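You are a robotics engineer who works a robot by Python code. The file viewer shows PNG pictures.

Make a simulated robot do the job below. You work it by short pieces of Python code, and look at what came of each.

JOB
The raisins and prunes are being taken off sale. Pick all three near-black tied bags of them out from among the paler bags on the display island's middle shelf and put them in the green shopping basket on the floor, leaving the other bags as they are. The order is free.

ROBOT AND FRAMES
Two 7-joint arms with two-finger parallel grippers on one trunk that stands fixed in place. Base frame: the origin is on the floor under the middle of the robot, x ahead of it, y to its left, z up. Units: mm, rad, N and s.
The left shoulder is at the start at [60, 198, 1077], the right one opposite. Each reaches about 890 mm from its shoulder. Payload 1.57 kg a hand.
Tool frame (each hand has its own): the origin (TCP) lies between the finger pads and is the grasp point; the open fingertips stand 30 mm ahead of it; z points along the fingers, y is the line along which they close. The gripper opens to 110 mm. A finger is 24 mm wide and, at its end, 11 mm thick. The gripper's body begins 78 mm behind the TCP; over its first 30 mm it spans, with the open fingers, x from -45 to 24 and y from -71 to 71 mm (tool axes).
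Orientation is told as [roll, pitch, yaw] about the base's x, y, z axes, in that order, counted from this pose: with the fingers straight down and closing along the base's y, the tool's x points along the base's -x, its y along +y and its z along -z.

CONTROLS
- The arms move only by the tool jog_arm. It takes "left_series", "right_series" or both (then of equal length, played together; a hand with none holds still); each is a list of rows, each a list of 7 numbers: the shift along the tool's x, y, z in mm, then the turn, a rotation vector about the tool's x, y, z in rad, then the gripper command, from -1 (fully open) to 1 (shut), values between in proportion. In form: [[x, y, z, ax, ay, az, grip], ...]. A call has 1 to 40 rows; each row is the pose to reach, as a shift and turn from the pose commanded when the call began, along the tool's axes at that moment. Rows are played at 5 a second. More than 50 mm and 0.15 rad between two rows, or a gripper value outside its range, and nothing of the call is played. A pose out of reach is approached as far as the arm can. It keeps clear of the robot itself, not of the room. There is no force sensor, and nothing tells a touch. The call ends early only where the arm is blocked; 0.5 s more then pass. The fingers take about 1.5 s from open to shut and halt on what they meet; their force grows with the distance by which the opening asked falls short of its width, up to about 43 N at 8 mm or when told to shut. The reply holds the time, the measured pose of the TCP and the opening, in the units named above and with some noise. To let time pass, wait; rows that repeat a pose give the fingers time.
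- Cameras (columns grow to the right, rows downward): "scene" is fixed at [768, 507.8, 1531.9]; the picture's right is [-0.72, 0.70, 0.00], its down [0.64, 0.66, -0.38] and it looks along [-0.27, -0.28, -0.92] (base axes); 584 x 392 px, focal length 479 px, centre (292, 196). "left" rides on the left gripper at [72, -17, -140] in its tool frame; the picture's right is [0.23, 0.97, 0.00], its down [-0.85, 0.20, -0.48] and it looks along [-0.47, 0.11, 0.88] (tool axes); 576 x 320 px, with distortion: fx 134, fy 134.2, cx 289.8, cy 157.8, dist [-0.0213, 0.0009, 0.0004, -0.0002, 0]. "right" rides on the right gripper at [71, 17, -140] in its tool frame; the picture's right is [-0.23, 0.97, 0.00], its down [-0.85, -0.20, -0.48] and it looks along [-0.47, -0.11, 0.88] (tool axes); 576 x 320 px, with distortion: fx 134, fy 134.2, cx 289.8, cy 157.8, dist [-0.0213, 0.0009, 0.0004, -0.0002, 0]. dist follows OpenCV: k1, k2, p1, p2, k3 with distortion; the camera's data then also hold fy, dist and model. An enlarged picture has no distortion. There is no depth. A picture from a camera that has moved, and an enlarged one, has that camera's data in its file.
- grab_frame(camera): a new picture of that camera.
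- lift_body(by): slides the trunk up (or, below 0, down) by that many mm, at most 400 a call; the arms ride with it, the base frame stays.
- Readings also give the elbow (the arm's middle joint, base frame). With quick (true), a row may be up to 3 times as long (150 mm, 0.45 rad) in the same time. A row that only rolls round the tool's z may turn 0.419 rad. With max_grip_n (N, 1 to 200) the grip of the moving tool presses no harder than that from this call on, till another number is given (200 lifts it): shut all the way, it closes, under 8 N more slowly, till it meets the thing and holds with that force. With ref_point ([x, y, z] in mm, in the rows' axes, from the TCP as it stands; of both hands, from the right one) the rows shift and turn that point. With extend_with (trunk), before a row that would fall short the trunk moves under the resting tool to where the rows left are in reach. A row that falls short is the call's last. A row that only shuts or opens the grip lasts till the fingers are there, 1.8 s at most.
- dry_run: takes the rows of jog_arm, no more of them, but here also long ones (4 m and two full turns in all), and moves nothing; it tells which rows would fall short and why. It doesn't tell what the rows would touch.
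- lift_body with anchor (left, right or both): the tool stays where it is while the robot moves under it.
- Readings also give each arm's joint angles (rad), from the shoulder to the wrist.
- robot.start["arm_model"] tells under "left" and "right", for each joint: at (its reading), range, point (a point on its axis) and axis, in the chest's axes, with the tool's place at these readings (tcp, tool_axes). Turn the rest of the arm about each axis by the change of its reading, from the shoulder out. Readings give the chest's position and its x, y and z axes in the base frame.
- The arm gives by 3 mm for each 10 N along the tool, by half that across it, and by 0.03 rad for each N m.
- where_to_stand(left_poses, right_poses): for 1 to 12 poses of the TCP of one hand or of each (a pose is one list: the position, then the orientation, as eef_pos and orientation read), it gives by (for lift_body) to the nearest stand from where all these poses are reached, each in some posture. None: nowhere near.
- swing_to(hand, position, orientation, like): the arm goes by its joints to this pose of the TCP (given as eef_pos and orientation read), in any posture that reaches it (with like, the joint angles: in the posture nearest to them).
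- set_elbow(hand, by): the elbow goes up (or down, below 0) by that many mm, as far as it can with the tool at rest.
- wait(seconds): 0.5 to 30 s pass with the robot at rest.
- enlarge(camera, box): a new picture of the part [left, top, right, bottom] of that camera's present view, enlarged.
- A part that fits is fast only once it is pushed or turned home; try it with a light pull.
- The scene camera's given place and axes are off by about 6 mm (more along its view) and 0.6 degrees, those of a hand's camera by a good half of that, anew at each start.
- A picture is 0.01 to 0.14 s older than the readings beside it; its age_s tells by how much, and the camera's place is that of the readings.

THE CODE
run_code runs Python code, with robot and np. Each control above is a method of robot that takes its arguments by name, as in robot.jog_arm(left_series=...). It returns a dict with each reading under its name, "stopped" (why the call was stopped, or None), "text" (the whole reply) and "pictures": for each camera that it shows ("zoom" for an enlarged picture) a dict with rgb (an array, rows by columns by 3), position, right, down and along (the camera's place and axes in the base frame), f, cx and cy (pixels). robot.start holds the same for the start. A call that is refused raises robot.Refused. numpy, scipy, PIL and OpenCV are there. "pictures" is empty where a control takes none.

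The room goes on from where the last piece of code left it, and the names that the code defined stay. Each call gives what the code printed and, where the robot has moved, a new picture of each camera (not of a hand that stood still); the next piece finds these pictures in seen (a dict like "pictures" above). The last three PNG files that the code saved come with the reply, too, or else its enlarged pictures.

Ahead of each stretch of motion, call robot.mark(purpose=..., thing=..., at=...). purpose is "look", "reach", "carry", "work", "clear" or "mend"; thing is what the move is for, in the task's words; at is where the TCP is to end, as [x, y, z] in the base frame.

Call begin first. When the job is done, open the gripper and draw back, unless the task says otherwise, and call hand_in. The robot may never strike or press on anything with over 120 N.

Request:
begin()

```text
The code runs in /workdir/runs/start0.
clock: 0.0
left_eef_pos: [390.5, 383.7, 891.5]
left_orientation: [-0.001, 0.001, 0.0]
left_opening: 110.0
left_joint angles: [0.377, 0.14, -0.063, 2.107, -0.438, 0.791, -0.143]
left_elbow: [133.2, 329.7, 1347.8]
right_eef_pos: [461.6, 5.8, 870.2]
right_orientation: [0.0, 0.002, 0.0]
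right_opening: 110.5
right_joint angles: [-0.497, 0.693, -0.035, 1.826, -0.396, 0.827, 0.77]
right_elbow: [257.3, -171.6, 1314.8]
trunk travel left (down, up): [-525.0, 65.0]
chest position: [3.2, 1.8, 1076.4]
chest axes: [[1.0, -0.0004, -0.0015], [0.0004, 1.0, -0.001], [0.0015, 0.001, 1.0]]
at 0 s; pictures: scene, right, left
```

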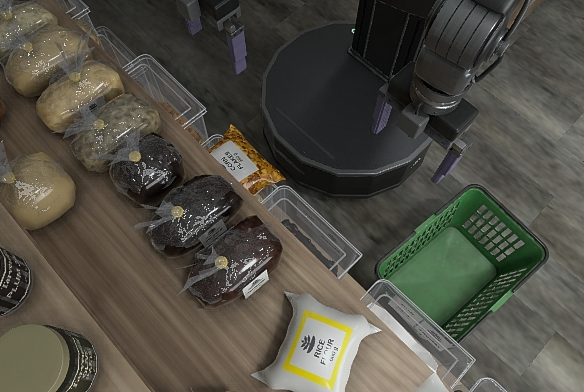

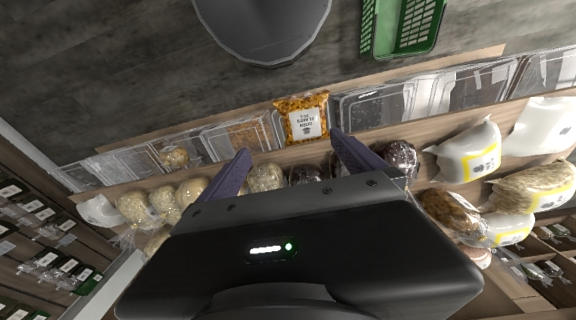

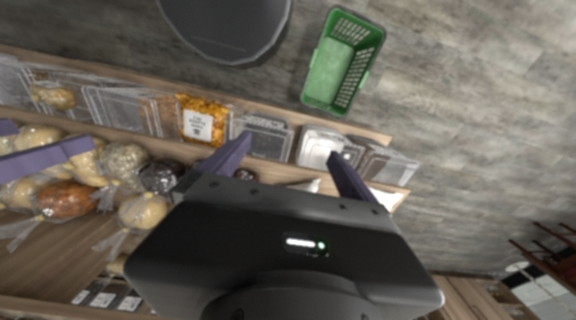

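```python
from PIL import Image
print(robot.start.keys())
for k,v in robot.start['pictures'].items():
    print(k,{a:(b if a!='rgb' else b.shape) for a,b in v.items()})
print(robot.start['arm_model'])
r=robot.enlarge(camera='scene',box=[90,110,310,320])
z1=r['pictures']['zoom']
print({a:(b if a!='rgb' else b.shape) for a,b in z1.items()})
Image.fromarray(z1['rgb']).save('z1.png')
Image.fromarray(robot.start['pictures']['scene']['rgb']).resize((1752,1176),Image.LANCZOS).save('sc.png')
r=robot.enlarge(camera='scene',box=[350,160,570,360])
z2=r['pictures']['zoom']
Image.fromarray(z2['rgb']).save('z2.png')
```

```text
dict_keys(['stopped', 'text', 'clock', 'left_eef_pos', 'left_orientation', 'left_opening', 'left_joint angles', 'left_elbow', 'right_eef_pos', 'right_orientation', 'right_opening', 'right_joint angles', 'right_elbow', 'trunk travel left (down, up)', 'chest position', 'chest axes', 'pictures', 'arm_model'])
scene {'position': array([ 768. ,  507.8, 1531.9]), 'right': array([-0.7164,  0.6976,  0.    ]), 'down': array([ 0.6442,  0.6615, -0.384 ]), 'along': array([-0.2679, -0.2751, -0.9233]), 'f': 479.3, 'cx': 292.0, 'cy': 196.0, 'age_s': 0.064, 'rgb': (392, 584, 3)}
right {'position': array([ 391. ,   23. , 1007.7]), 'right': array([ 0.228 ,  0.9737, -0.0011]), 'down': array([ 0.855 , -0.1997,  0.4788]), 'along': array([ 0.466 , -0.11  , -0.8779]), 'f': 134.0, 'cx': 289.8, 'cy': 157.8, 'fy': 134.2, 'dist': array([-0.0213,  0.0009,  0.0004, -0.0002,  0.    ]), 'model': 'radial', 'age_s': 0.036, 'rgb': (320, 576, 3)}
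left {'position': array([ 318.1,  367.1, 1032.1]), 'right': array([-2.260e-01,  9.741e-01,  1.000e-04]), 'down': array([0.8554, 0.1984, 0.4786]), 'along': array([ 0.4662,  0.1083, -0.878 ]), 'f': 134.0, 'cx': 289.8, 'cy': 157.8, 'fy': 134.2, 'dist': array([-0.0213,  0.0009,  0.0004, -0.0002,  0.    ]), 'model': 'radial', 'age_s': 0.013, 'rgb': (320, 576, 3)}
{'left': {'at': [0.37717, 0.13998, -0.06213, 2.10661, -0.43878, 0.79098, -0.14382], 'range': [[-2.25147, 2.25147], [-1.46608, 2.05949], [-2.56563, 2.56563], [0.03491, 2.56563], [-2.86234, 2.86234], [-1.41372, 1.41372], [-3.00197, 3.00197]], 'point': [[58.6, 142.6, -150.1], [58.4, 197.4, 0.5], [70.2, 233.1, 84.9], [130.3, 329.2, 271.9], [226.3, 358.6, 220.0], [387.0, 381.9, 60.1], [387.1, 381.9, -9.9]], 'axis': [[-0.0014, 0.342, 0.9397], [-0.3679, 0.8736, -0.3185], [-0.1284, -0.387, -0.9131], [-0.4244, 0.8536, -0.3021], [-0.7052, -0.1023, 0.7016], [-0.1429, 0.9897, 0.0007], [-0.002, -0.001, 1.0]], 'slides': [False, False, False, False, False, False, False], 'tcp': [387.5, 382.1, -182.9], 'tool_axes': [[-1.0, 0.0004, -0.002], [0.0004, 1.0, 0.001], [0.002, 0.001, -1.0]]}, 'right': {'at': [-0.49794, 0.69202, -0.03473, 1.82631, -0.39689, 0.82659, 0.77004], 'range': [[-2.25147, 2.25147], [-1.46608, 2.05949], [-2.56563, 2.56563], [0.03491, 2.56563], [-2.86234, 2.86234], [-1.41372, 1.41372], [-3.00197, 3.00197]], 'point': [[58.6, -144.3, -150.4], [58.4, -199.5, 0.1], [110.1, -197.5, 76.7], [255.7, -173.5, 238.0], [338.3, -112.9, 190.1], [458.9, 3.9, 36.2], [459.1, 4.0, -33.8]], 'axis': [[0.0014, 0.3438, -0.9391], [-0.4781, 0.825, 0.3013], [0.5594, 0.0215, 0.8286], [-0.4543, 0.8441, 0.2848], [0.5295, 0.5129, -0.6757], [-0.6959, 0.7181, -0.0003], [0.0018, 0.0014, -1.0]], 'slides': [False, False, False, False, False, False, False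], 'tcp': [459.4, 4.3, -206.8], 'tool_axes': [[-1.0, 0.0003, -0.0018], [0.0003, 1.0, 0.0014], [0.0018, 0.0014, -1.0]]}}
{'position': array([ 768. ,  507.8, 1531.9]), 'right': array([-0.7164,  0.6976,  0.    ]), 'down': array([ 0.6442,  0.6615, -0.384 ]), 'along': array([-0.2679, -0.2751, -0.9233]), 'f': 894.6, 'cx': 463.7, 'cy': 160.5, 'age_s': 0.064, 'rgb': (392, 584, 3)}
at 0 s; pictures: z1.png, sc.png, z2.png
```

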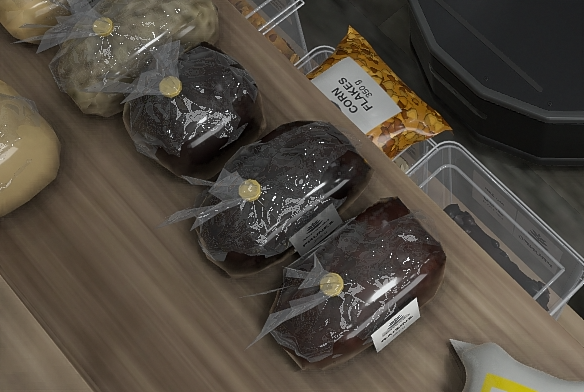

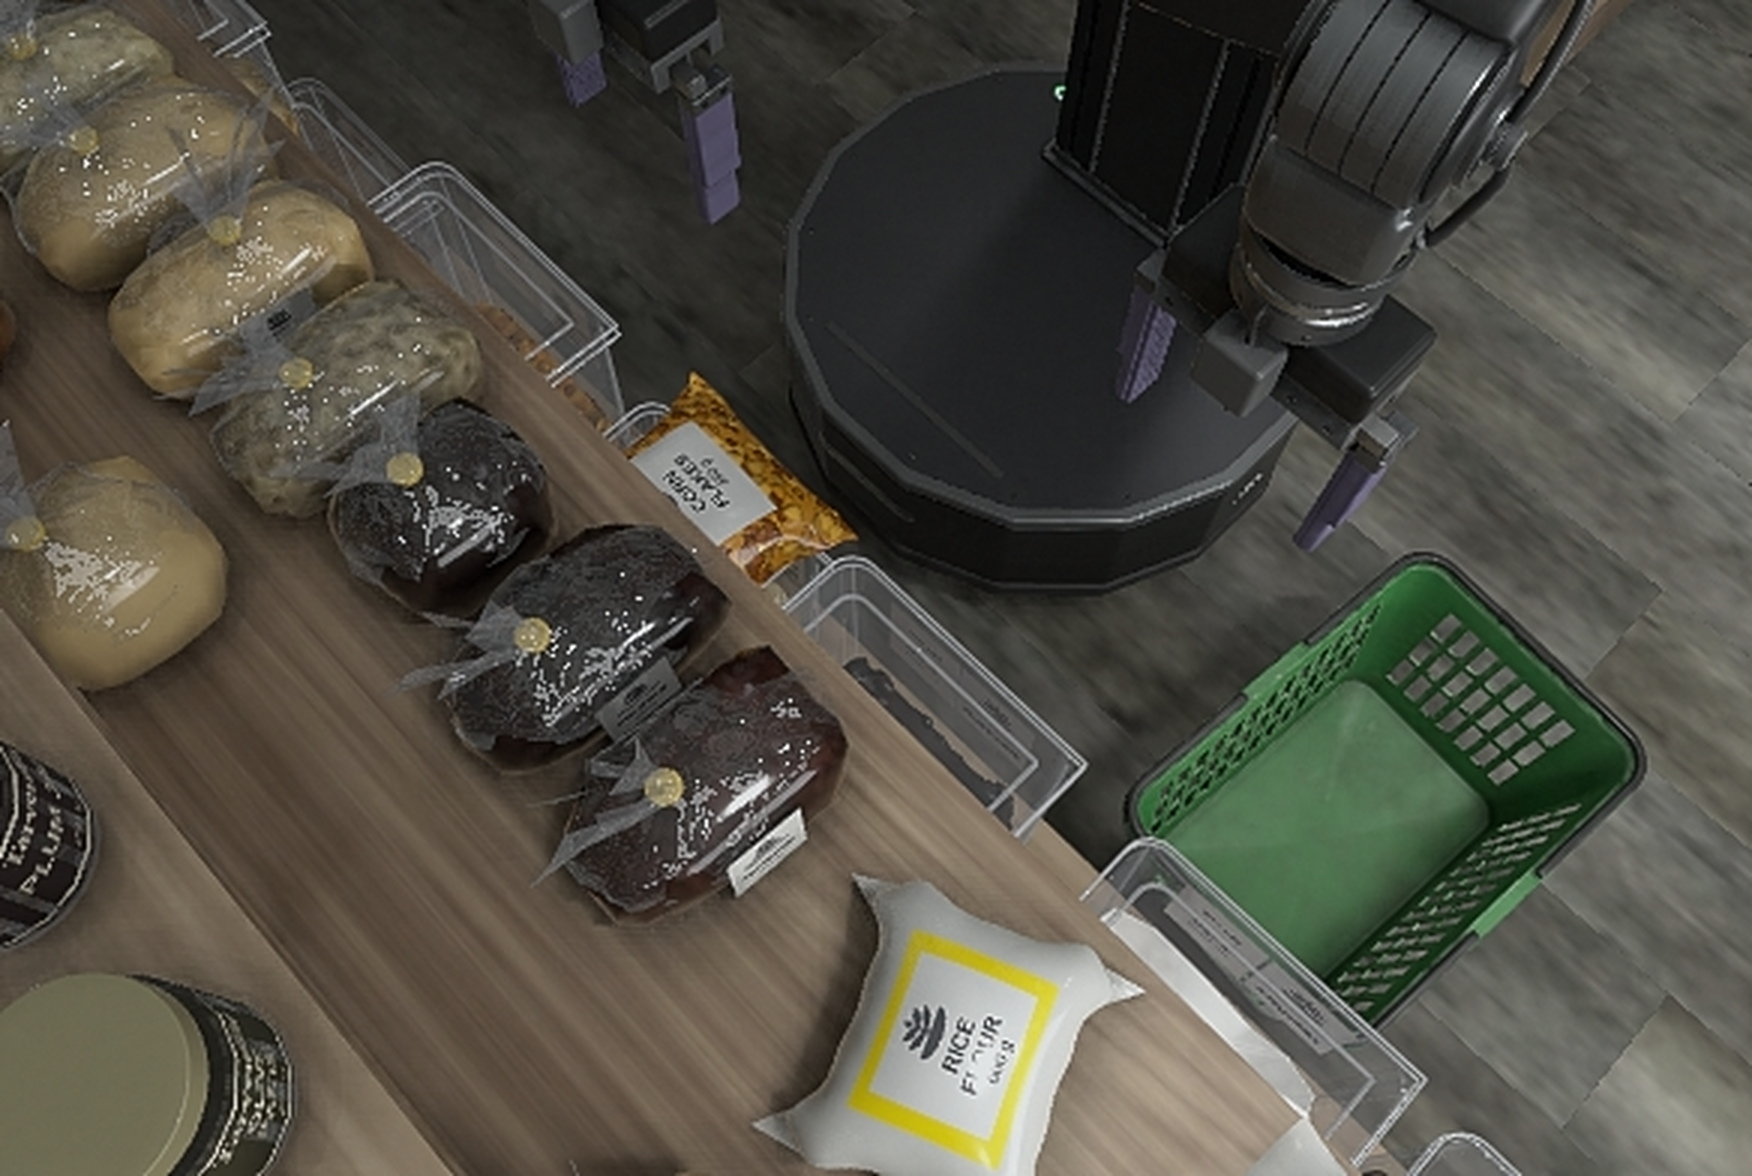

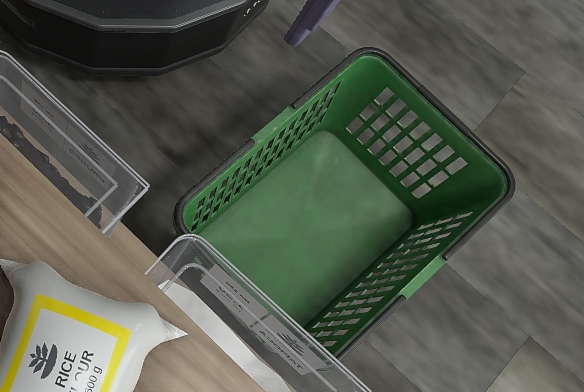

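```python
import cv2
from scipy.spatial.transform import Rotation as R
P0=robot.start['pictures']
def ray(p,u,v):
    if 'dist' in p and p.get('dist') is not None:
        K=np.array([[p['f'],0,p['cx']],[0,p.get('fy',p['f']),p['cy']],[0,0,1]])
        x,y=cv2.undistortPointsIter(np.array([[[u,v]]],float),K,np.array(p['dist']),None,None,(3,100,1e-9))[0,0]
    else:
        x=(u-p['cx'])/p['f'];y=(v-p['cy'])/p['f']
    d=np.array(p['right'])*x+np.array(p['down'])*y+np.array(p['along'])
    return np.array(p['position'],float),d/np.linalg.norm(d)
def atz(p,u,v,z):
    o,d=ray(p,u,v);return o+d*(z-o[2])/d[2]
def tri(*obs):
    A=np.zeros((3,3));b=np.zeros(3);rs=[ray(*o) for o in obs]
    for o,d in rs:
        M=np.eye(3)-np.outer(d,d);A+=M;b+=M@o
    X=np.linalg.solve(A,b)
    return X.round(1),[round(float(np.linalg.norm(np.cross(X-o,d))),1) for o,d in rs]
def proj(p,X):
    d=np.array(X,float)-p['position'];x=d@p['right']/(d@p['along']);y=d@p['down']/(d@p['along'])
    if 'dist' in p and p.get('dist') is not None:
        k1,k2,p1,p2,k3=p['dist'];r2=x*x+y*y;c=1+k1*r2+k2*r2*r2+k3*r2**3
        x,y=x*c+2*p1*x*y+p2*(r2+2*x*x),y*c+p1*(r2+2*y*y)+2*p2*x*y
    return np.array([p['f']*x+p['cx'],p.get('fy',p['f'])*y+p['cy']])
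def zoom(cam,box,name,s=2):
    z=robot.enlarge(camera=cam,box=box)['pictures']['zoom']
    im=Image.fromarray(z['rgb']);im.resize((im.width*s,im.height*s),Image.LANCZOS).save(name)
    z=dict(z);z['f']*=s;z['cx']=(z['cx']+.5)*s-.5;z['cy']=(z['cy']+.5)*s-.5
    if 'fy' in z: z['fy']*=s
    z['rgb']=np.array(Image.open(name))
    return z
zr=zoom('right',[230,70,450,200],'zr.png')
zl=zoom('left',[90,80,330,230],'zl.png')
zl2=zoom('left',[230,0,450,130],'zl2.png')
print({a:(b if a!='rgb' else b.shape) for a,b in zr.items()})
```

```text
{'position': array([ 391. ,   23. , 1007.7]), 'right': array([ 0.228 ,  0.9737, -0.0011]), 'down': array([ 0.855 , -0.1997,  0.4788]), 'along': array([ 0.466 , -0.11  , -0.8779]), 'f': 635.0, 'cx': 323.9, 'cy': 434.1, 'age_s': 0.036, 'rgb': (640, 1152, 3)}
at 0 s; pictures: zr.png, zl.png, zl2.png
```

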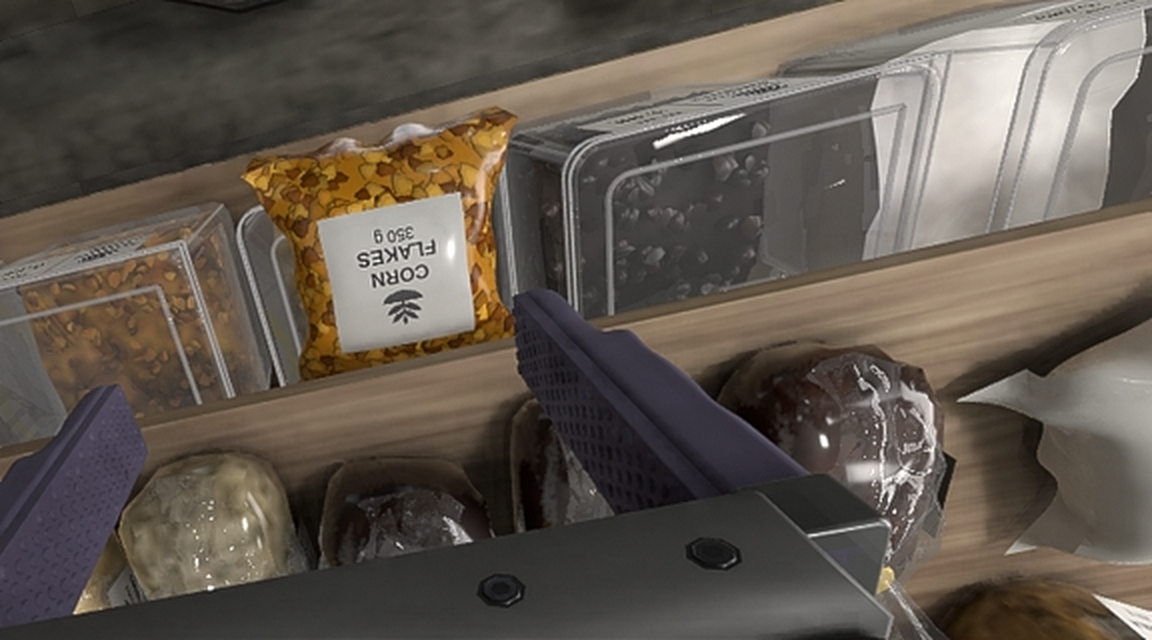

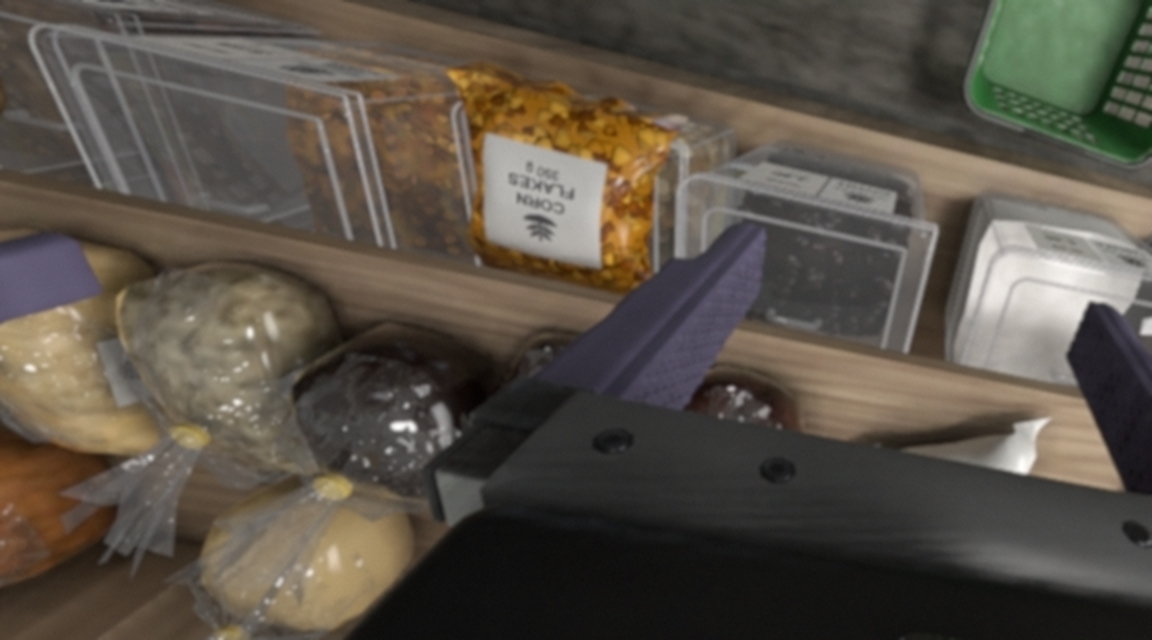

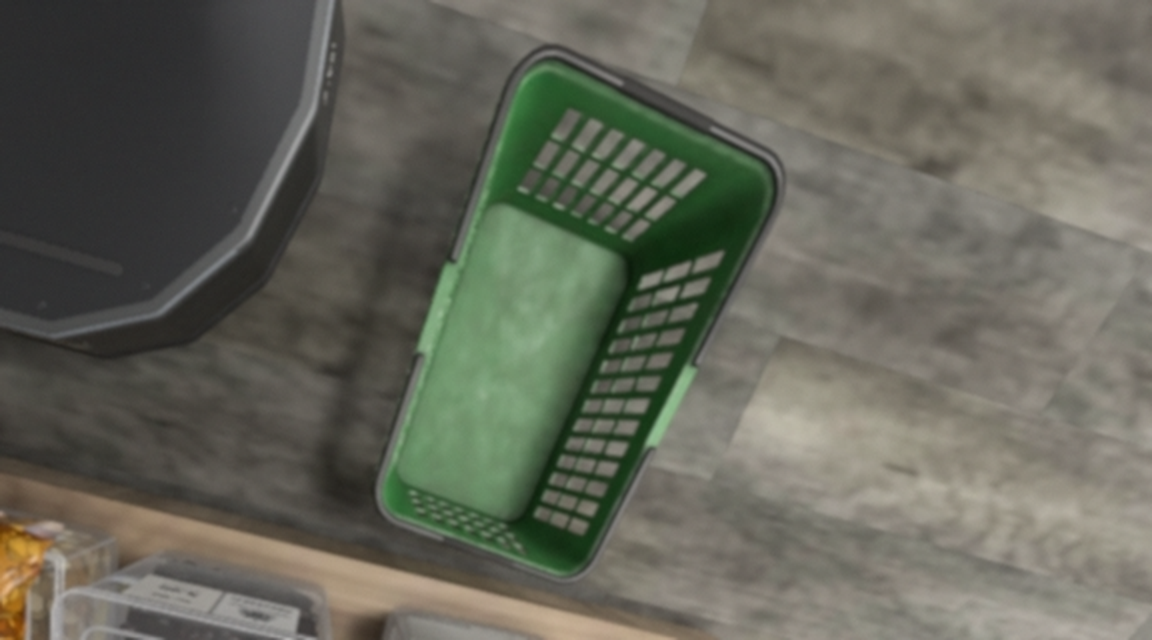

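```python
S=P0['scene']
def s3(u,v): return (S,(u+.5)/3-.5,(v+.5)/3-.5)
print('knot C (3rd, +y)',tri(s3(664,787),(zr,884,578)))
print('knot A',tri(s3(404,468),(zl,332,487)))
print('knot pale',tri(s3(296,373),(zl,190,436)))
print('knot back',tri(s3(26,535),(zl,232,637)))
print('rice corner',tri(s3(853,876),(zr,958,401)))
print('rice corner2',tri(s3(1143,991),(zl,1050,418)))
print('rice corner3',tri(s3(754,1126),(zr,1005,553)))
print('corn corner',tri(s3(695,373),(zr,244,160),(zl,447,70)))
print('corn corner2',tri(s3(857,540),(zr,516,114),(zl,676,133)))
print('box corner',tri(s3(1086,765),(zr,948,55),(zl,937,225)))
print('box corner',tri(s3(620,333),(zr,187,240),(zl,358,93)))
print('basket near-right',tri(s3(1420,553),(zl2,545,46)))
print('basket near-left',tri(s3(1643,765),(zl2,782,168)))
print('basket far-right',tri(s3(1125,812),(zl2,378,505)))
print('basket bottom nr',tri(s3(1358,680),(zl2,498,204)))
print('basket bottom nl',tri(s3(1489,815),(zl2,627,263)))
for z in (650,680,700,720):
    print(z,'edge scene',atz(*s3(200,20),z).round(),atz(*s3(640,470),z).round(),atz(*s3(1085,880),z).round(),'right',atz(zr,200,412,z).round(),atz(zr,1140,205,z).round(),'left',atz(zl,0,180,z).round(),atz(zl,1070,388,z).round())
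za=zoom('scene',[95,120,200,215],'za.png')
zb=zoom('scene',[135,165,255,270],'zb.png')
zc=zoom('scene',[170,205,295,315],'zc.png')
```

```text
knot C (3rd, +y) (array([705.2, 274.6, 729.7]), [4.0, 4.0])
knot A (array([692.3,  13.7, 741.5]), [2.6, 2.6])
knot pale (array([ 697.9, -111.1,  711.9]), [2.5, 2.5])
knot back (array([ 881.5, -100.4,  753.7]), [1.8, 1.8])
rice corner (array([653.3, 371.9, 644.9]), [2.2, 2.2])
rice corner2 (array([578.8, 542.2, 649.3]), [1.2, 1.2])
rice corner3 (array([794.8, 436.1, 643.1]), [2.0, 2.0])
corn corner (array([433.8, -48.7, 484.7]), [4.2, 9.9, 7.2])
corn corner2 (array([444.9, 156. , 485.9]), [2.0, 5.4, 4.2])
box corner (array([465.4, 414.6, 535.3]), [2.5, 1.6, 1.8])
box corner (array([ 467.3, -101. ,  520.3]), [3.1, 2.4, 3.2])
basket near-right (array([  3.4, 474.9, 285.3]), [8.9, 8.9])
basket near-left (array([ -4.3, 748.5, 222.2]), [2.0, 2.0])
basket far-right (array([379.2, 441.2, 225.1]), [3.0, 3.0])
basket bottom nr (array([ 33.4, 510.9,  46.1]), [3.8, 3.8])
basket bottom nl (array([ 39.7, 702.6,  14.7]), [1.1, 1.1])
650 edge scene [ 556. -482.  650.] [567.  68. 650.] [556. 472. 650.] right [548. -94. 650.] [544. 436. 650.] left [ 547. -237.  650.] [544. 549. 650.]
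680 edge scene [ 563. -448.  680.] [574.  83. 680.] [563. 473. 680.] right [535. -84. 680.] [531. 401. 680.] left [ 529. -189.  680.] [526. 535. 680.]
700 edge scene [ 568. -425.  700.] [578.  93. 700.] [568. 474. 700.] right [526. -78. 700.] [523. 378. 700.] left [ 517. -158.  700.] [514. 525. 700.]
720 edge scene [ 573. -403.  720.] [583. 103. 720.] [572. 475. 720.] right [517. -71. 720.] [514. 355. 720.] left [ 505. -126.  720.] [503. 516. 720.]
at 0 s; pictures: za.png, zb.png, zc.png
```

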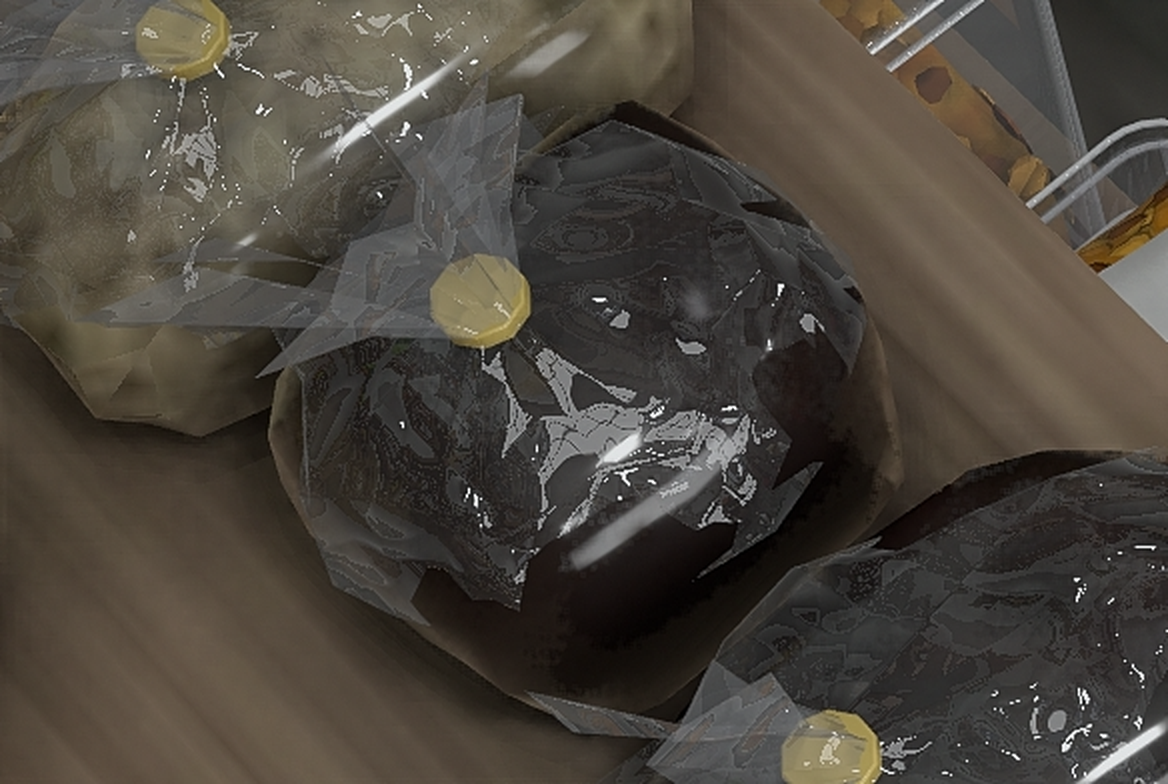

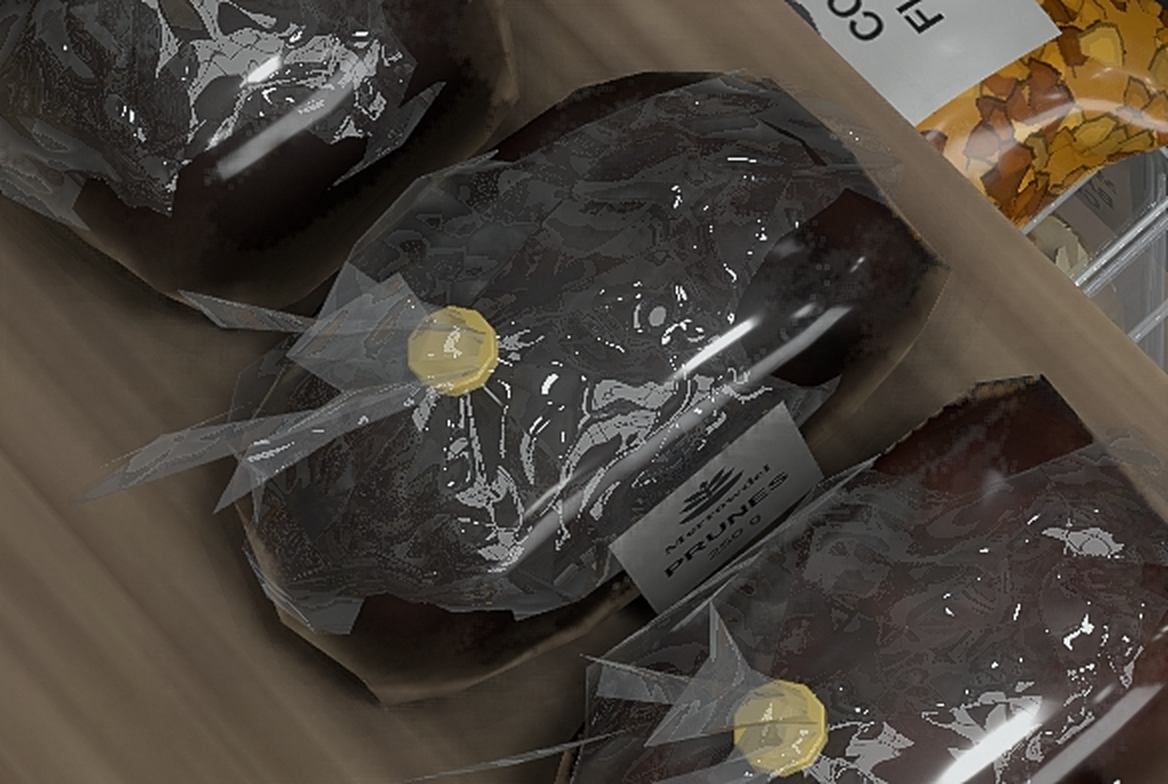

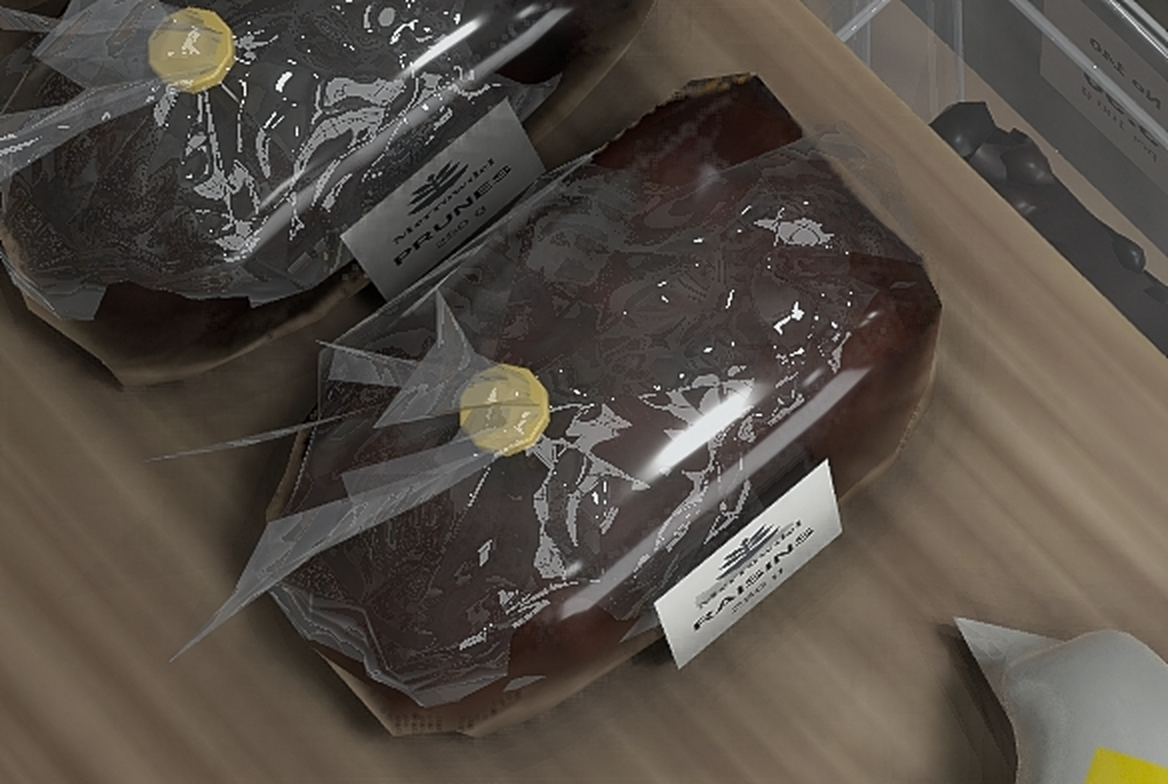

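```python
from PIL import ImageDraw
def projN(p,X):
    d=X-p['position'];w=d@p['along'];x=d@p['right']/w;y=d@p['down']/w
    if 'dist' in p and p.get('dist') is not None:
        k1,k2,p1,p2,k3=p['dist'];r2=x*x+y*y;c=1+k1*r2+k2*r2*r2+k3*r2**3
        x,y=x*c+2*p1*x*y+p2*(r2+2*x*x),y*c+p1*(r2+2*y*y)+2*p2*x*y
    return np.stack([p['f']*x+p['cx'],p.get('fy',p['f'])*y+p['cy']],-1)
def top(p,z,xr,yr,s=2,name=None,step=50,gam=0.7):
    # columns: y grows to the right ; rows: x grows downward
    xs=np.arange(xr[0],xr[1],1/s);ys=np.arange(yr[0],yr[1],1/s)
    Y,X=np.meshgrid(ys,xs)
    uv=projN(p,np.stack([X,Y,np.full_like(X,z)],-1)).astype(np.float32)
    im=cv2.remap(p['rgb'],uv[...,0],uv[...,1],cv2.INTER_CUBIC)
    im=(255*(im/255.)**gam).astype(np.uint8)
    I=Image.fromarray(im);d=ImageDraw.Draw(I)
    for x in range(int(np.ceil(xr[0]/step)*step),xr[1],step):
        d.text((2,(x-xr[0])*s),str(x),fill=(0,255,255))
        for y in range(int(np.ceil(yr[0]/step)*step),yr[1],step):
            u,v=(y-yr[0])*s,(x-xr[0])*s
            d.line([u-4,v,u+4,v],fill=(0,255,255));d.line([u,v-4,u,v+4],fill=(0,255,255))
    for y in range(int(np.ceil(yr[0]/step)*step),yr[1],step): d.text(((y-yr[0])*s,2),str(y),fill=(0,255,255))
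    if name: I.save(name)
    return I
zw=zoom('scene',[60,80,330,330],'tmp.png')
top(zw,672,(520,850),(-200,420),2.2,'t1.png')
top(zl2,225,(-100,500),(350,850),1.6,'t2.png')
top(S,225,(-100,500),(350,850),1.6,'t3.png')
```

```text
at 0 s; pictures: t1.png, t2.png, t3.png
```

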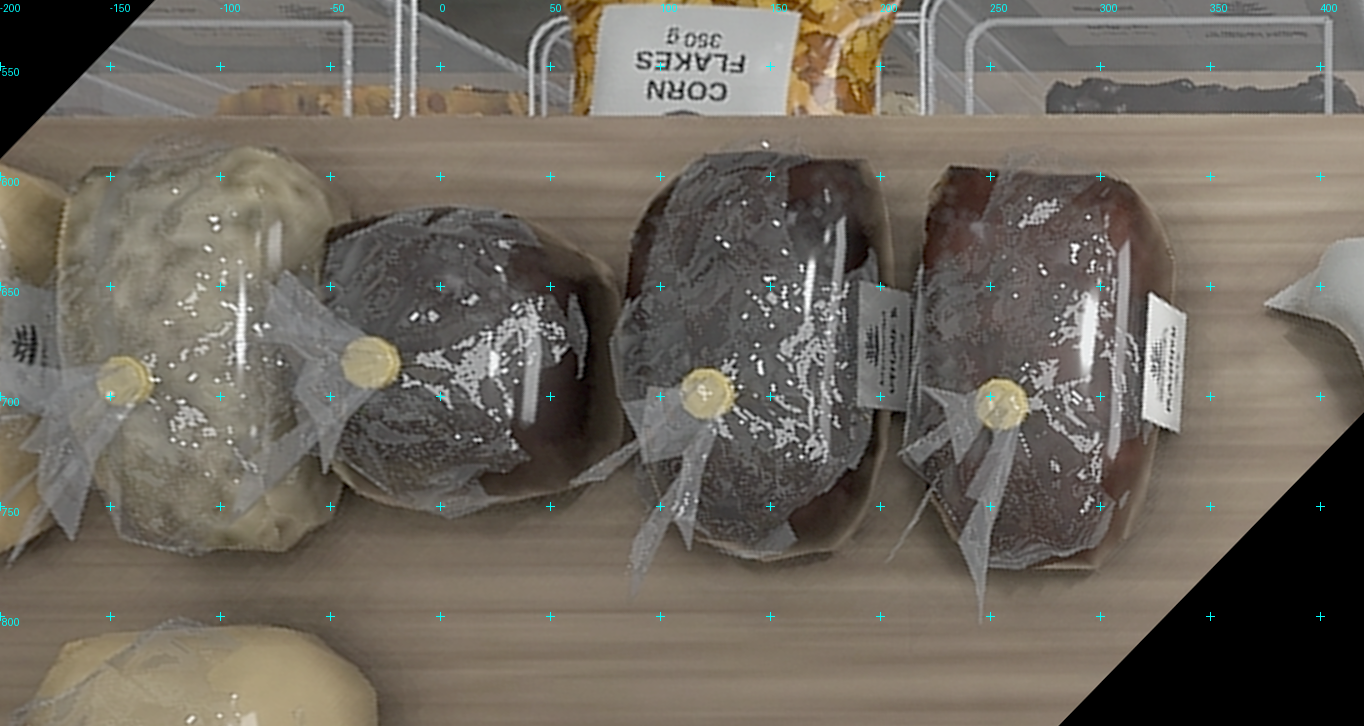

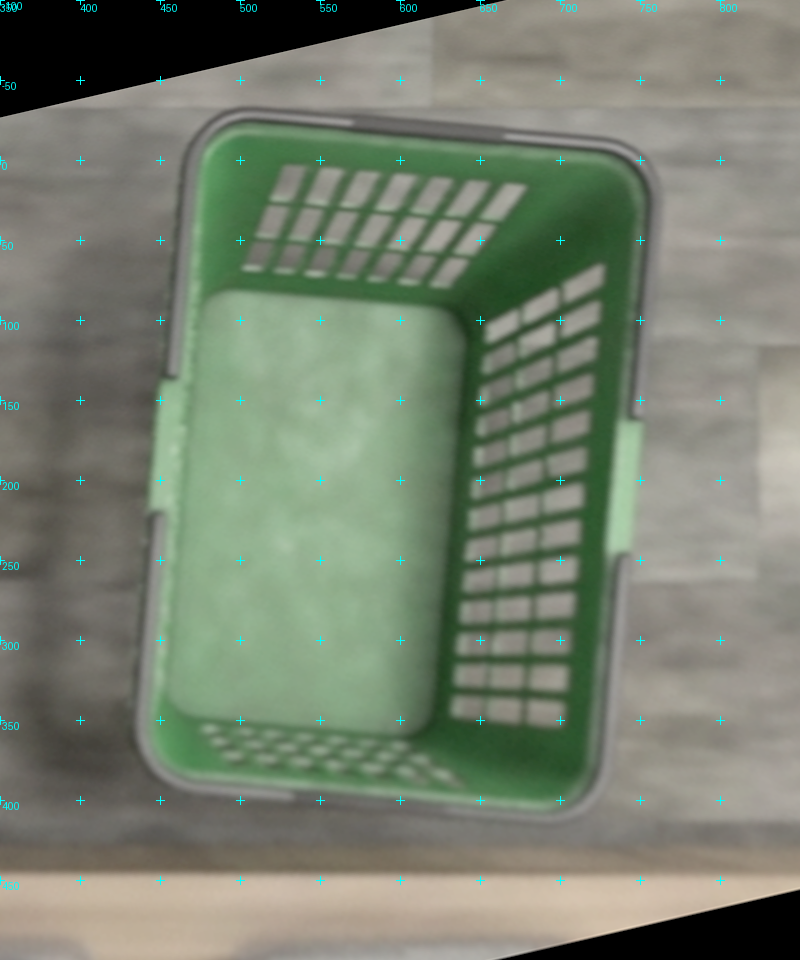

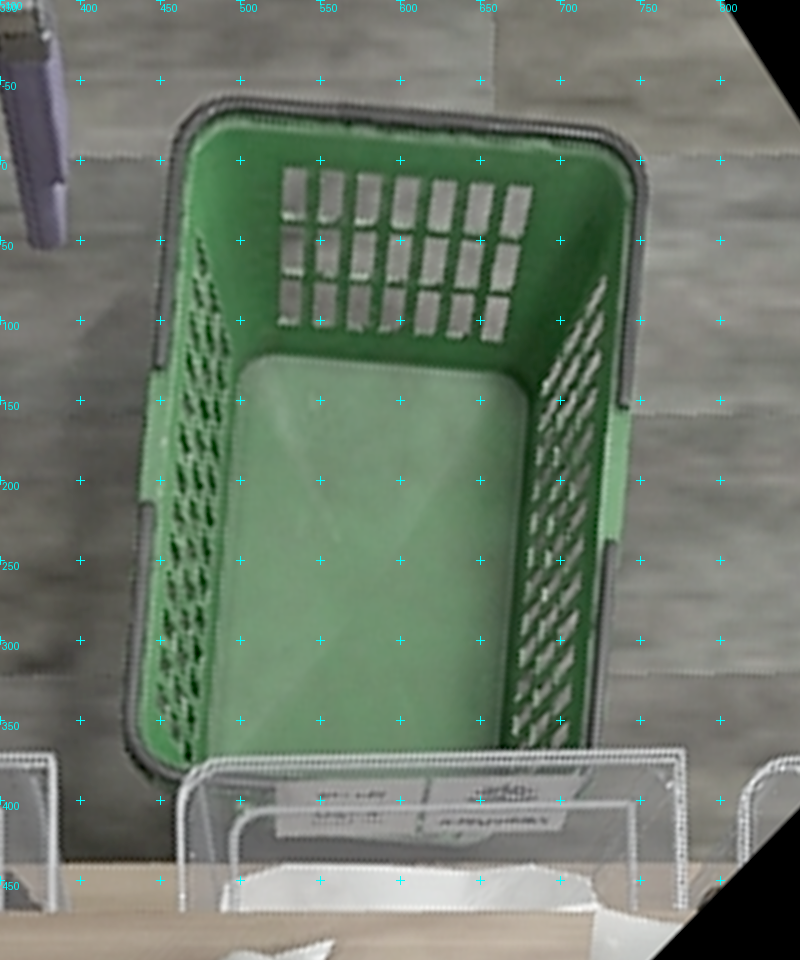

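```python
R0=np.diag([-1.,1,-1])
def Rm(o): return R.from_euler('xyz',o).as_matrix()@R0
def eul(M): return R.from_matrix(M@R0.T).as_euler('xyz')
for pitch in (0,-0.15,-0.3):
  print(pitch,Rm([0,pitch,0])[:,2].round(2))
  try:
    r=robot.where_to_stand(left_poses=[[705,275,745,0,pitch,0],[700,148,745,0,pitch,0],[692,14,755,0,pitch,0],[692,14,880,0,pitch,0],[300,586,125,0,pitch,1.49],[80,603,125,0,pitch,1.49]])
    print(r['text'])
  except Exception as e: print(e)
for z in (850,900,950,1000): print(z,atz(*s3(0,612),z).round(),atz(*s3(440,1176),z).round())
zl3=zoom('left',[0,150,260,320],'zl3.png')
zr3=zoom('right',[380,100,576,320],'zr3.png')
zr4=zoom('right',[40,130,300,320],'zr4.png')
```

```text
0 [ 0.  0. -1.]
by: None
-0.15 [ 0.15  0.   -0.99]
by: None
-0.3 [ 0.3   0.   -0.96]
by: None
850 [900.   2. 850.] [902. 371. 850.]
900 [890.  39. 900.] [893. 381. 900.]
950 [880.  76. 950.] [883. 391. 950.]
1000 [ 871.  113. 1000.] [ 873.  401. 1000.]
at 0 s; pictures: scene, zl3.png, zr3.png, zr4.png
```

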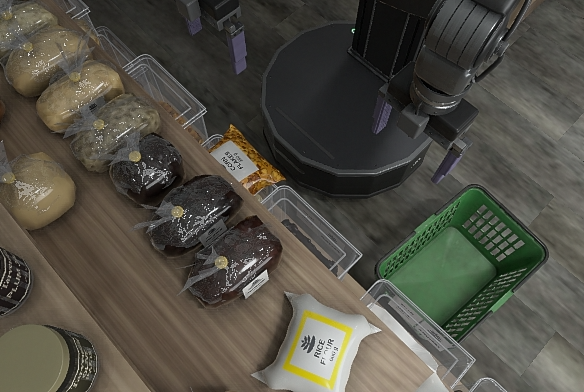

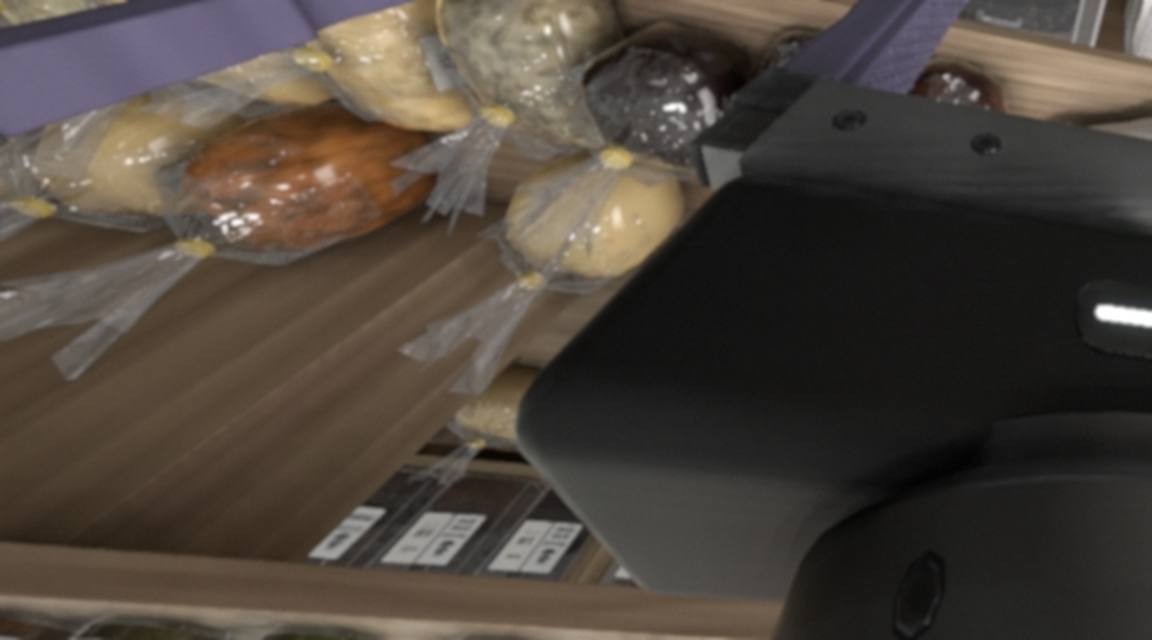

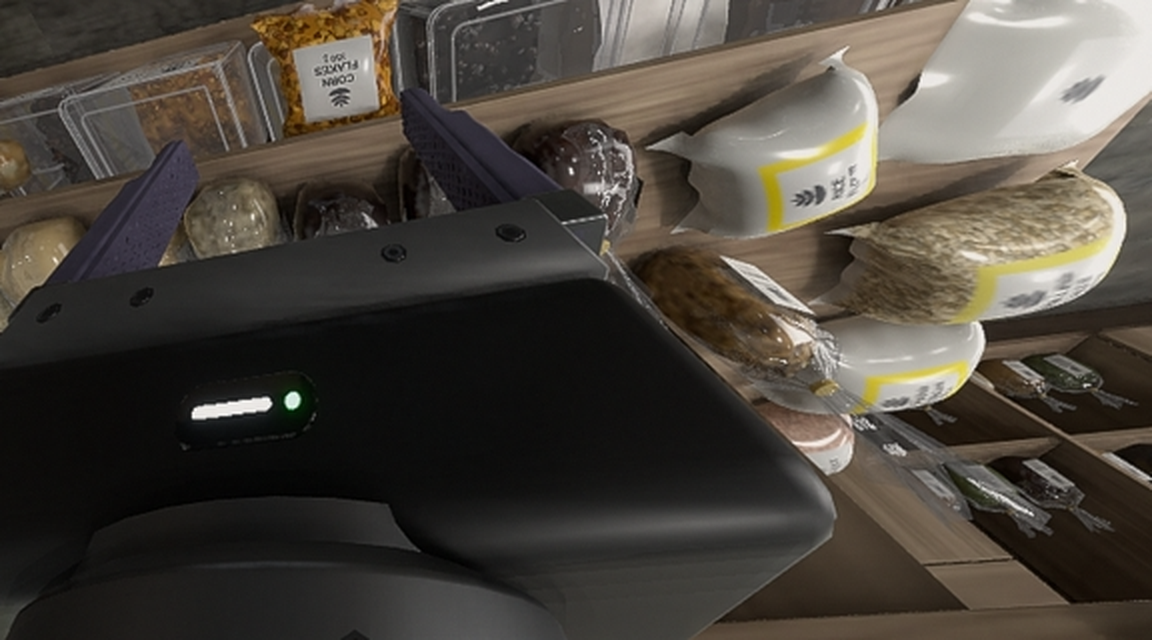

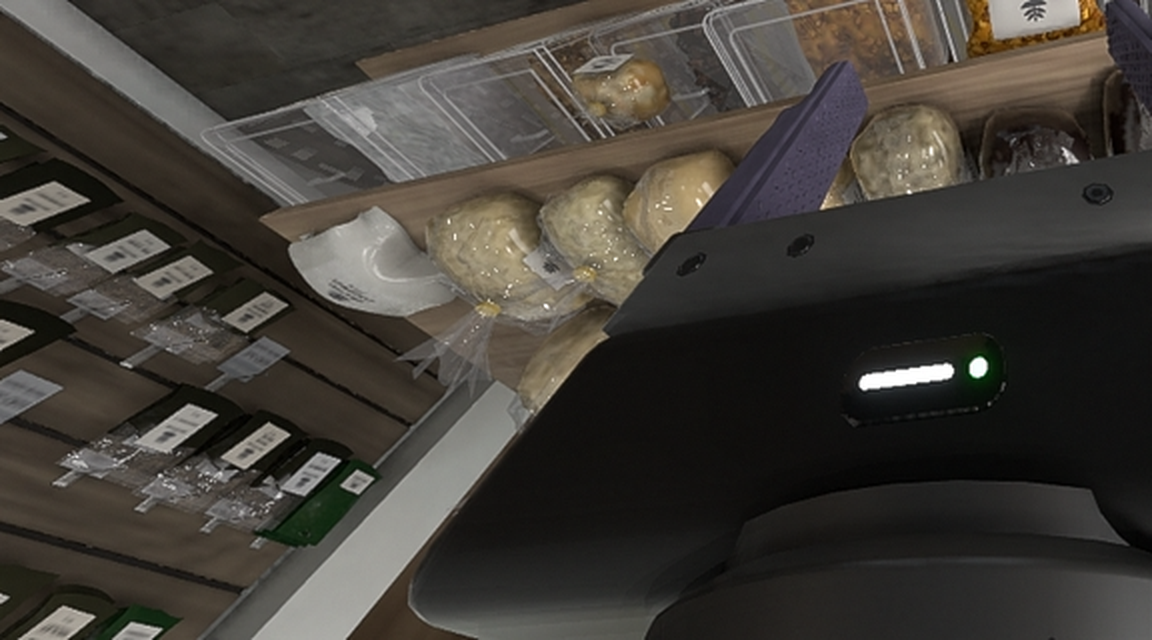

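```python
from scipy.optimize import least_squares
AM=robot.start['arm_model']
def fk(q,side='left'):
    m=AM[side];Rr=np.eye(3);t=np.zeros(3);pts=[]
    for i in range(7):
        a=np.array(m['axis'][i]);a=a/np.linalg.norm(a);p=np.array(m['point'][i])
        pts.append(Rr@p+t)
        Ri=R.from_rotvec(a*(q[i]-m['at'][i])).as_matrix()
        t=t+Rr@(p-Ri@p);Rr=Rr@Ri
    return Rr@np.array(m['tcp'])+t,Rr@np.array(m['tool_axes']).T,np.array(pts)
def ik(pos,M,cz,q0,side='left',mg=0.05):
    m=AM[side];lo=np.array(m['range'])[:,0]+mg;hi=np.array(m['range'])[:,1]-mg
    tgt=np.array(pos)-np.array([3.2,1.8,cz])
    def f(q):
        p,Rr,_=fk(q,side)
        return np.r_[(p-tgt),300*R.from_matrix(Rr@M.T).as_rotvec(),0.5*(q-q0)]
    s=least_squares(f,np.clip(q0,lo+1e-3,hi-1e-3),bounds=(lo,hi))
    return s.x,np.linalg.norm(s.fun[:6])
qL=np.array(AM['left']['at'])
for dz in (0,-100,-200,-300,-400):
    out=[]
    for pose in ([705,275,745,0,-0.0,0],[705,275,745,0,-0.3,0],[692,14,755,0,0,0],[692,14,755,0,-0.3,-0.2],[692,14,880,0,-0.3,-0.2],[300,586,125,0,0,1.49],[80,603,125,0,0,1.49],[80,603,125,0,0,0]):
        q,e=ik(pose[:3],Rm(pose[3:]),1076+dz,qL)
        out.append(round(e,1))
    print(dz,out)
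for ps in ([[705,275,745,0,0,0]],[[705,275,745,0,-.2,0]],[[692,14,755,0,-.2,0]],[[692,14,755,0,-.3,0]],[[300,586,125,0,0,1.49]],[[80,603,125,0,0,1.49]],[[80,603,125,0,0,0]]):
    print(ps,robot.where_to_stand(left_poses=ps)['text'])
```

```text
0 [np.float64(5.3), np.float64(0.0), np.float64(11.4), np.float64(0.0), np.float64(0.0), np.float64(190.3), np.float64(168.1), np.float64(168.2)]
-100 [np.float64(3.9), np.float64(0.0), np.float64(11.1), np.float64(0.0), np.float64(0.0), np.float64(105.4), np.float64(80.1), np.float64(80.1)]
-200 [np.float64(21.2), np.float64(0.0), np.float64(29.0), np.float64(0.0), np.float64(0.0), np.float64(30.9), np.float64(2.2), np.float64(2.2)]
-300 [np.float64(51.1), np.float64(0.0), np.float64(59.1), np.float64(0.0), np.float64(36.8), np.float64(0.0), np.float64(0.0), np.float64(0.0)]
-400 [np.float64(89.5), np.float64(18.2), np.float64(97.6), np.float64(26.3), np.float64(82.4), np.float64(0.0), np.float64(0.0), np.float64(0.0)]
[[705, 275, 745, 0, 0, 0]] by: None
[[705, 275, 745, 0, -0.2, 0]] by: -100.0
[[692, 14, 755, 0, -0.2, 0]] by: -100.0
[[692, 14, 755, 0, -0.3, 0]] by: -100.0
[[300, 586, 125, 0, 0, 1.49]] by: -500.0
[[80, 603, 125, 0, 0, 1.49]] by: -400.0
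[[80, 603, 125, 0, 0, 0]] by: -400.0
at 0 s; pictures: scene
```

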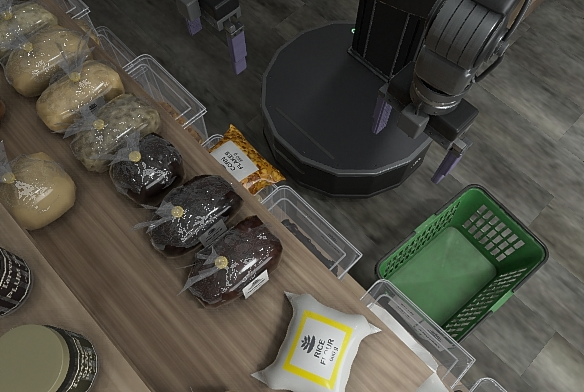

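```python
from scipy.interpolate import PchipInterpolator, CubicSpline
for dz in (-250,-280,-310):
    out=[]
    for pose in ([705,275,745,0,-0.4,0],[690,275,830,0,-0.45,0],[692,14,755,0,-0.4,0],[680,14,850,0,-0.5,0],[290,586,125,0,0,1.49],[80,603,125,0,0,1.49],[290,586,80,0,0,1.49],[290,586,125,0,-0.2,1.49]):
        q,e=ik(pose[:3],Rm(pose[3:]),1076+dz,qL)
        out.append((round(float(e),1),round(float(q[3]),2),round(float(q[5]),2)))
    print(dz,out)
cmd={'left':[np.array(robot.start['left_eef_pos']),Rm([0,0,0])],'right':[np.array(robot.start['right_eef_pos']),Rm([0,0,0])]}
grip={'left':-1.,'right':-1.}
def g_of(mm): return 1-2*mm/110.
def plan(side,wps,v=42,w=0.12,n=None,ease=True,start=None):
    """wps: list of (pos, euler, grip). smooth path through them; returns list of (pos,M,grip)"""
    p0,M0=cmd[side] if start is None else start
    K=[np.r_[p0,eul(M0),grip[side]]]+[np.r_[a,b,c] for a,b,c in wps]
    K=np.array(K,float)
    def cost(A): return np.maximum(np.linalg.norm(np.diff(A[:,:3],axis=0),axis=1)/v,np.linalg.norm(np.diff(A[:,3:6],axis=0),axis=1)/w)
    s=np.r_[0,np.cumsum(np.maximum(cost(K),1e-3))]
    f=PchipInterpolator(s,K);ss=np.linspace(0,s[-1],600);D=f(ss);L=np.r_[0,np.cumsum(cost(D)+1e-9)]
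    if n is None: n=int(np.ceil(L[-1]+(2.0 if ease else 0)))
    if ease:
        sp=np.ones(n)
        if n>=4: sp[0]=.4;sp[1]=.75;sp[-1]=.3;sp[-2]=.65
        if n>=8: sp[-3]=.9
    else: sp=np.ones(n)
    t=np.cumsum(sp)/sp.sum()*L[-1]
    A=f(np.interp(t,L,ss))
    return [(a[:3],Rm(a[3:6]),float(np.clip(a[6],-1,1))) for a in A]
def rows(side,path):
    p0,M0=cmd[side]
    return [[*map(float,M0.T@(p-p0)),*map(float,R.from_matrix(M0.T@M).as_rotvec()),g] for p,M,g in path]
def show(r):
    print('stopped',r['stopped'],'t',r.get('clock'))
    for k in ('left_eef_pos','left_orientation','left_opening','left_joint angles','left_elbow','right_eef_pos','chest position'): print(k,r.get(k))
def go(left=None,right=None,**kw):
    a={}
    if left: a['left_series']=rows('left',left)
    if right: a['right_series']=rows('right',right)
    r=robot.jog_arm(**a,**kw)
    for s,p in (('left',left),('right',right)):
        if p: cmd[s]=[p[-1][0].copy(),p[-1][1].copy()];grip[s]=p[-1][2]
    show(r)
    if r['stopped'] or 'short' in r['text']: print(r['text'])
    return r
pl=plan('left',[([640,285,885],[0,-0.4,0],-1)])
pr=plan('right',[([330,-300,930],[0,0,0],-1)],n=None)
print(len(pl),len(pr))
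n=max(len(pl),len(pr));pl=plan('left',[([640,285,885],[0,-0.4,0],-1)],n=n);pr=plan('right',[([330,-300,930],[0,0,0],-1)],n=n)
print(robot.dry_run(left_series=rows('left',pl),right_series=rows('right',pr))['text'])
```

```text
-250 [(0.0, 1.2, 0.89), (0.0, 1.19, 0.99), (0.0, 1.09, 0.99), (0.0, 1.11, 1.06), (0.0, 0.48, 0.55), (0.0, 0.89, 0.3), (24.5, 0.22, 0.57), (0.0, 0.84, 0.15)]
-280 [(0.0, 1.14, 0.97), (0.0, 1.11, 1.08), (0.0, 1.03, 1.07), (0.0, 1.01, 1.14), (0.0, 0.8, 0.43), (0.0, 1.08, 0.24), (4.9, 0.22, 0.64), (0.0, 1.04, 0.09)]
-310 [(0.0, 1.07, 1.05), (0.0, 1.0, 1.17), (0.0, 0.95, 1.15), (0.0, 0.89, 1.24), (0.0, 0.99, 0.37), (0.0, 1.23, 0.21), (0.0, 0.67, 0.47), (0.0, 1.19, 0.05)]
9 11
every row is in reach
at 0 s; pictures: scene
```

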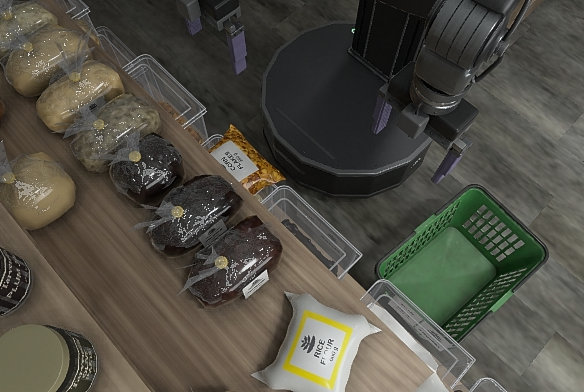

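```python
robot.mark(purpose='reach',thing='near-black bag of raisins (left one)',at=[655,278,880])
pl=plan('left',[([655,278,880],[0,-0.3,0],-1)],n=11);pr=plan('right',[([330,-300,930],[0,0,0],-1)],n=11)
r=go(pl,pr)
L1=robot.grab_frame(camera='left')['pictures']['left']
print(proj(L1,[705,275,730]))
z5=zoom('left',[170,80,410,215],'z5.png')
z6=zoom('left',[100,60,300,200],'z6.png')
```

```text
stopped None t 3.4
left_eef_pos [652.0, 277.6, 882.5]
left_orientation [0.003, -0.297, 0.003]
left_opening 110.0
left_joint angles [0.119, 0.686, 0.003, 1.459, -0.475, 0.702, 0.154]
left_elbow [283.0, 296.8, 1269.0]
right_eef_pos [329.6, -299.9, 929.9]
chest position [1.5, -0.2, 1077.8]
[287.82251033 124.50093627]
at 3 s; pictures: scene, right, left, z5.png, z6.png
```

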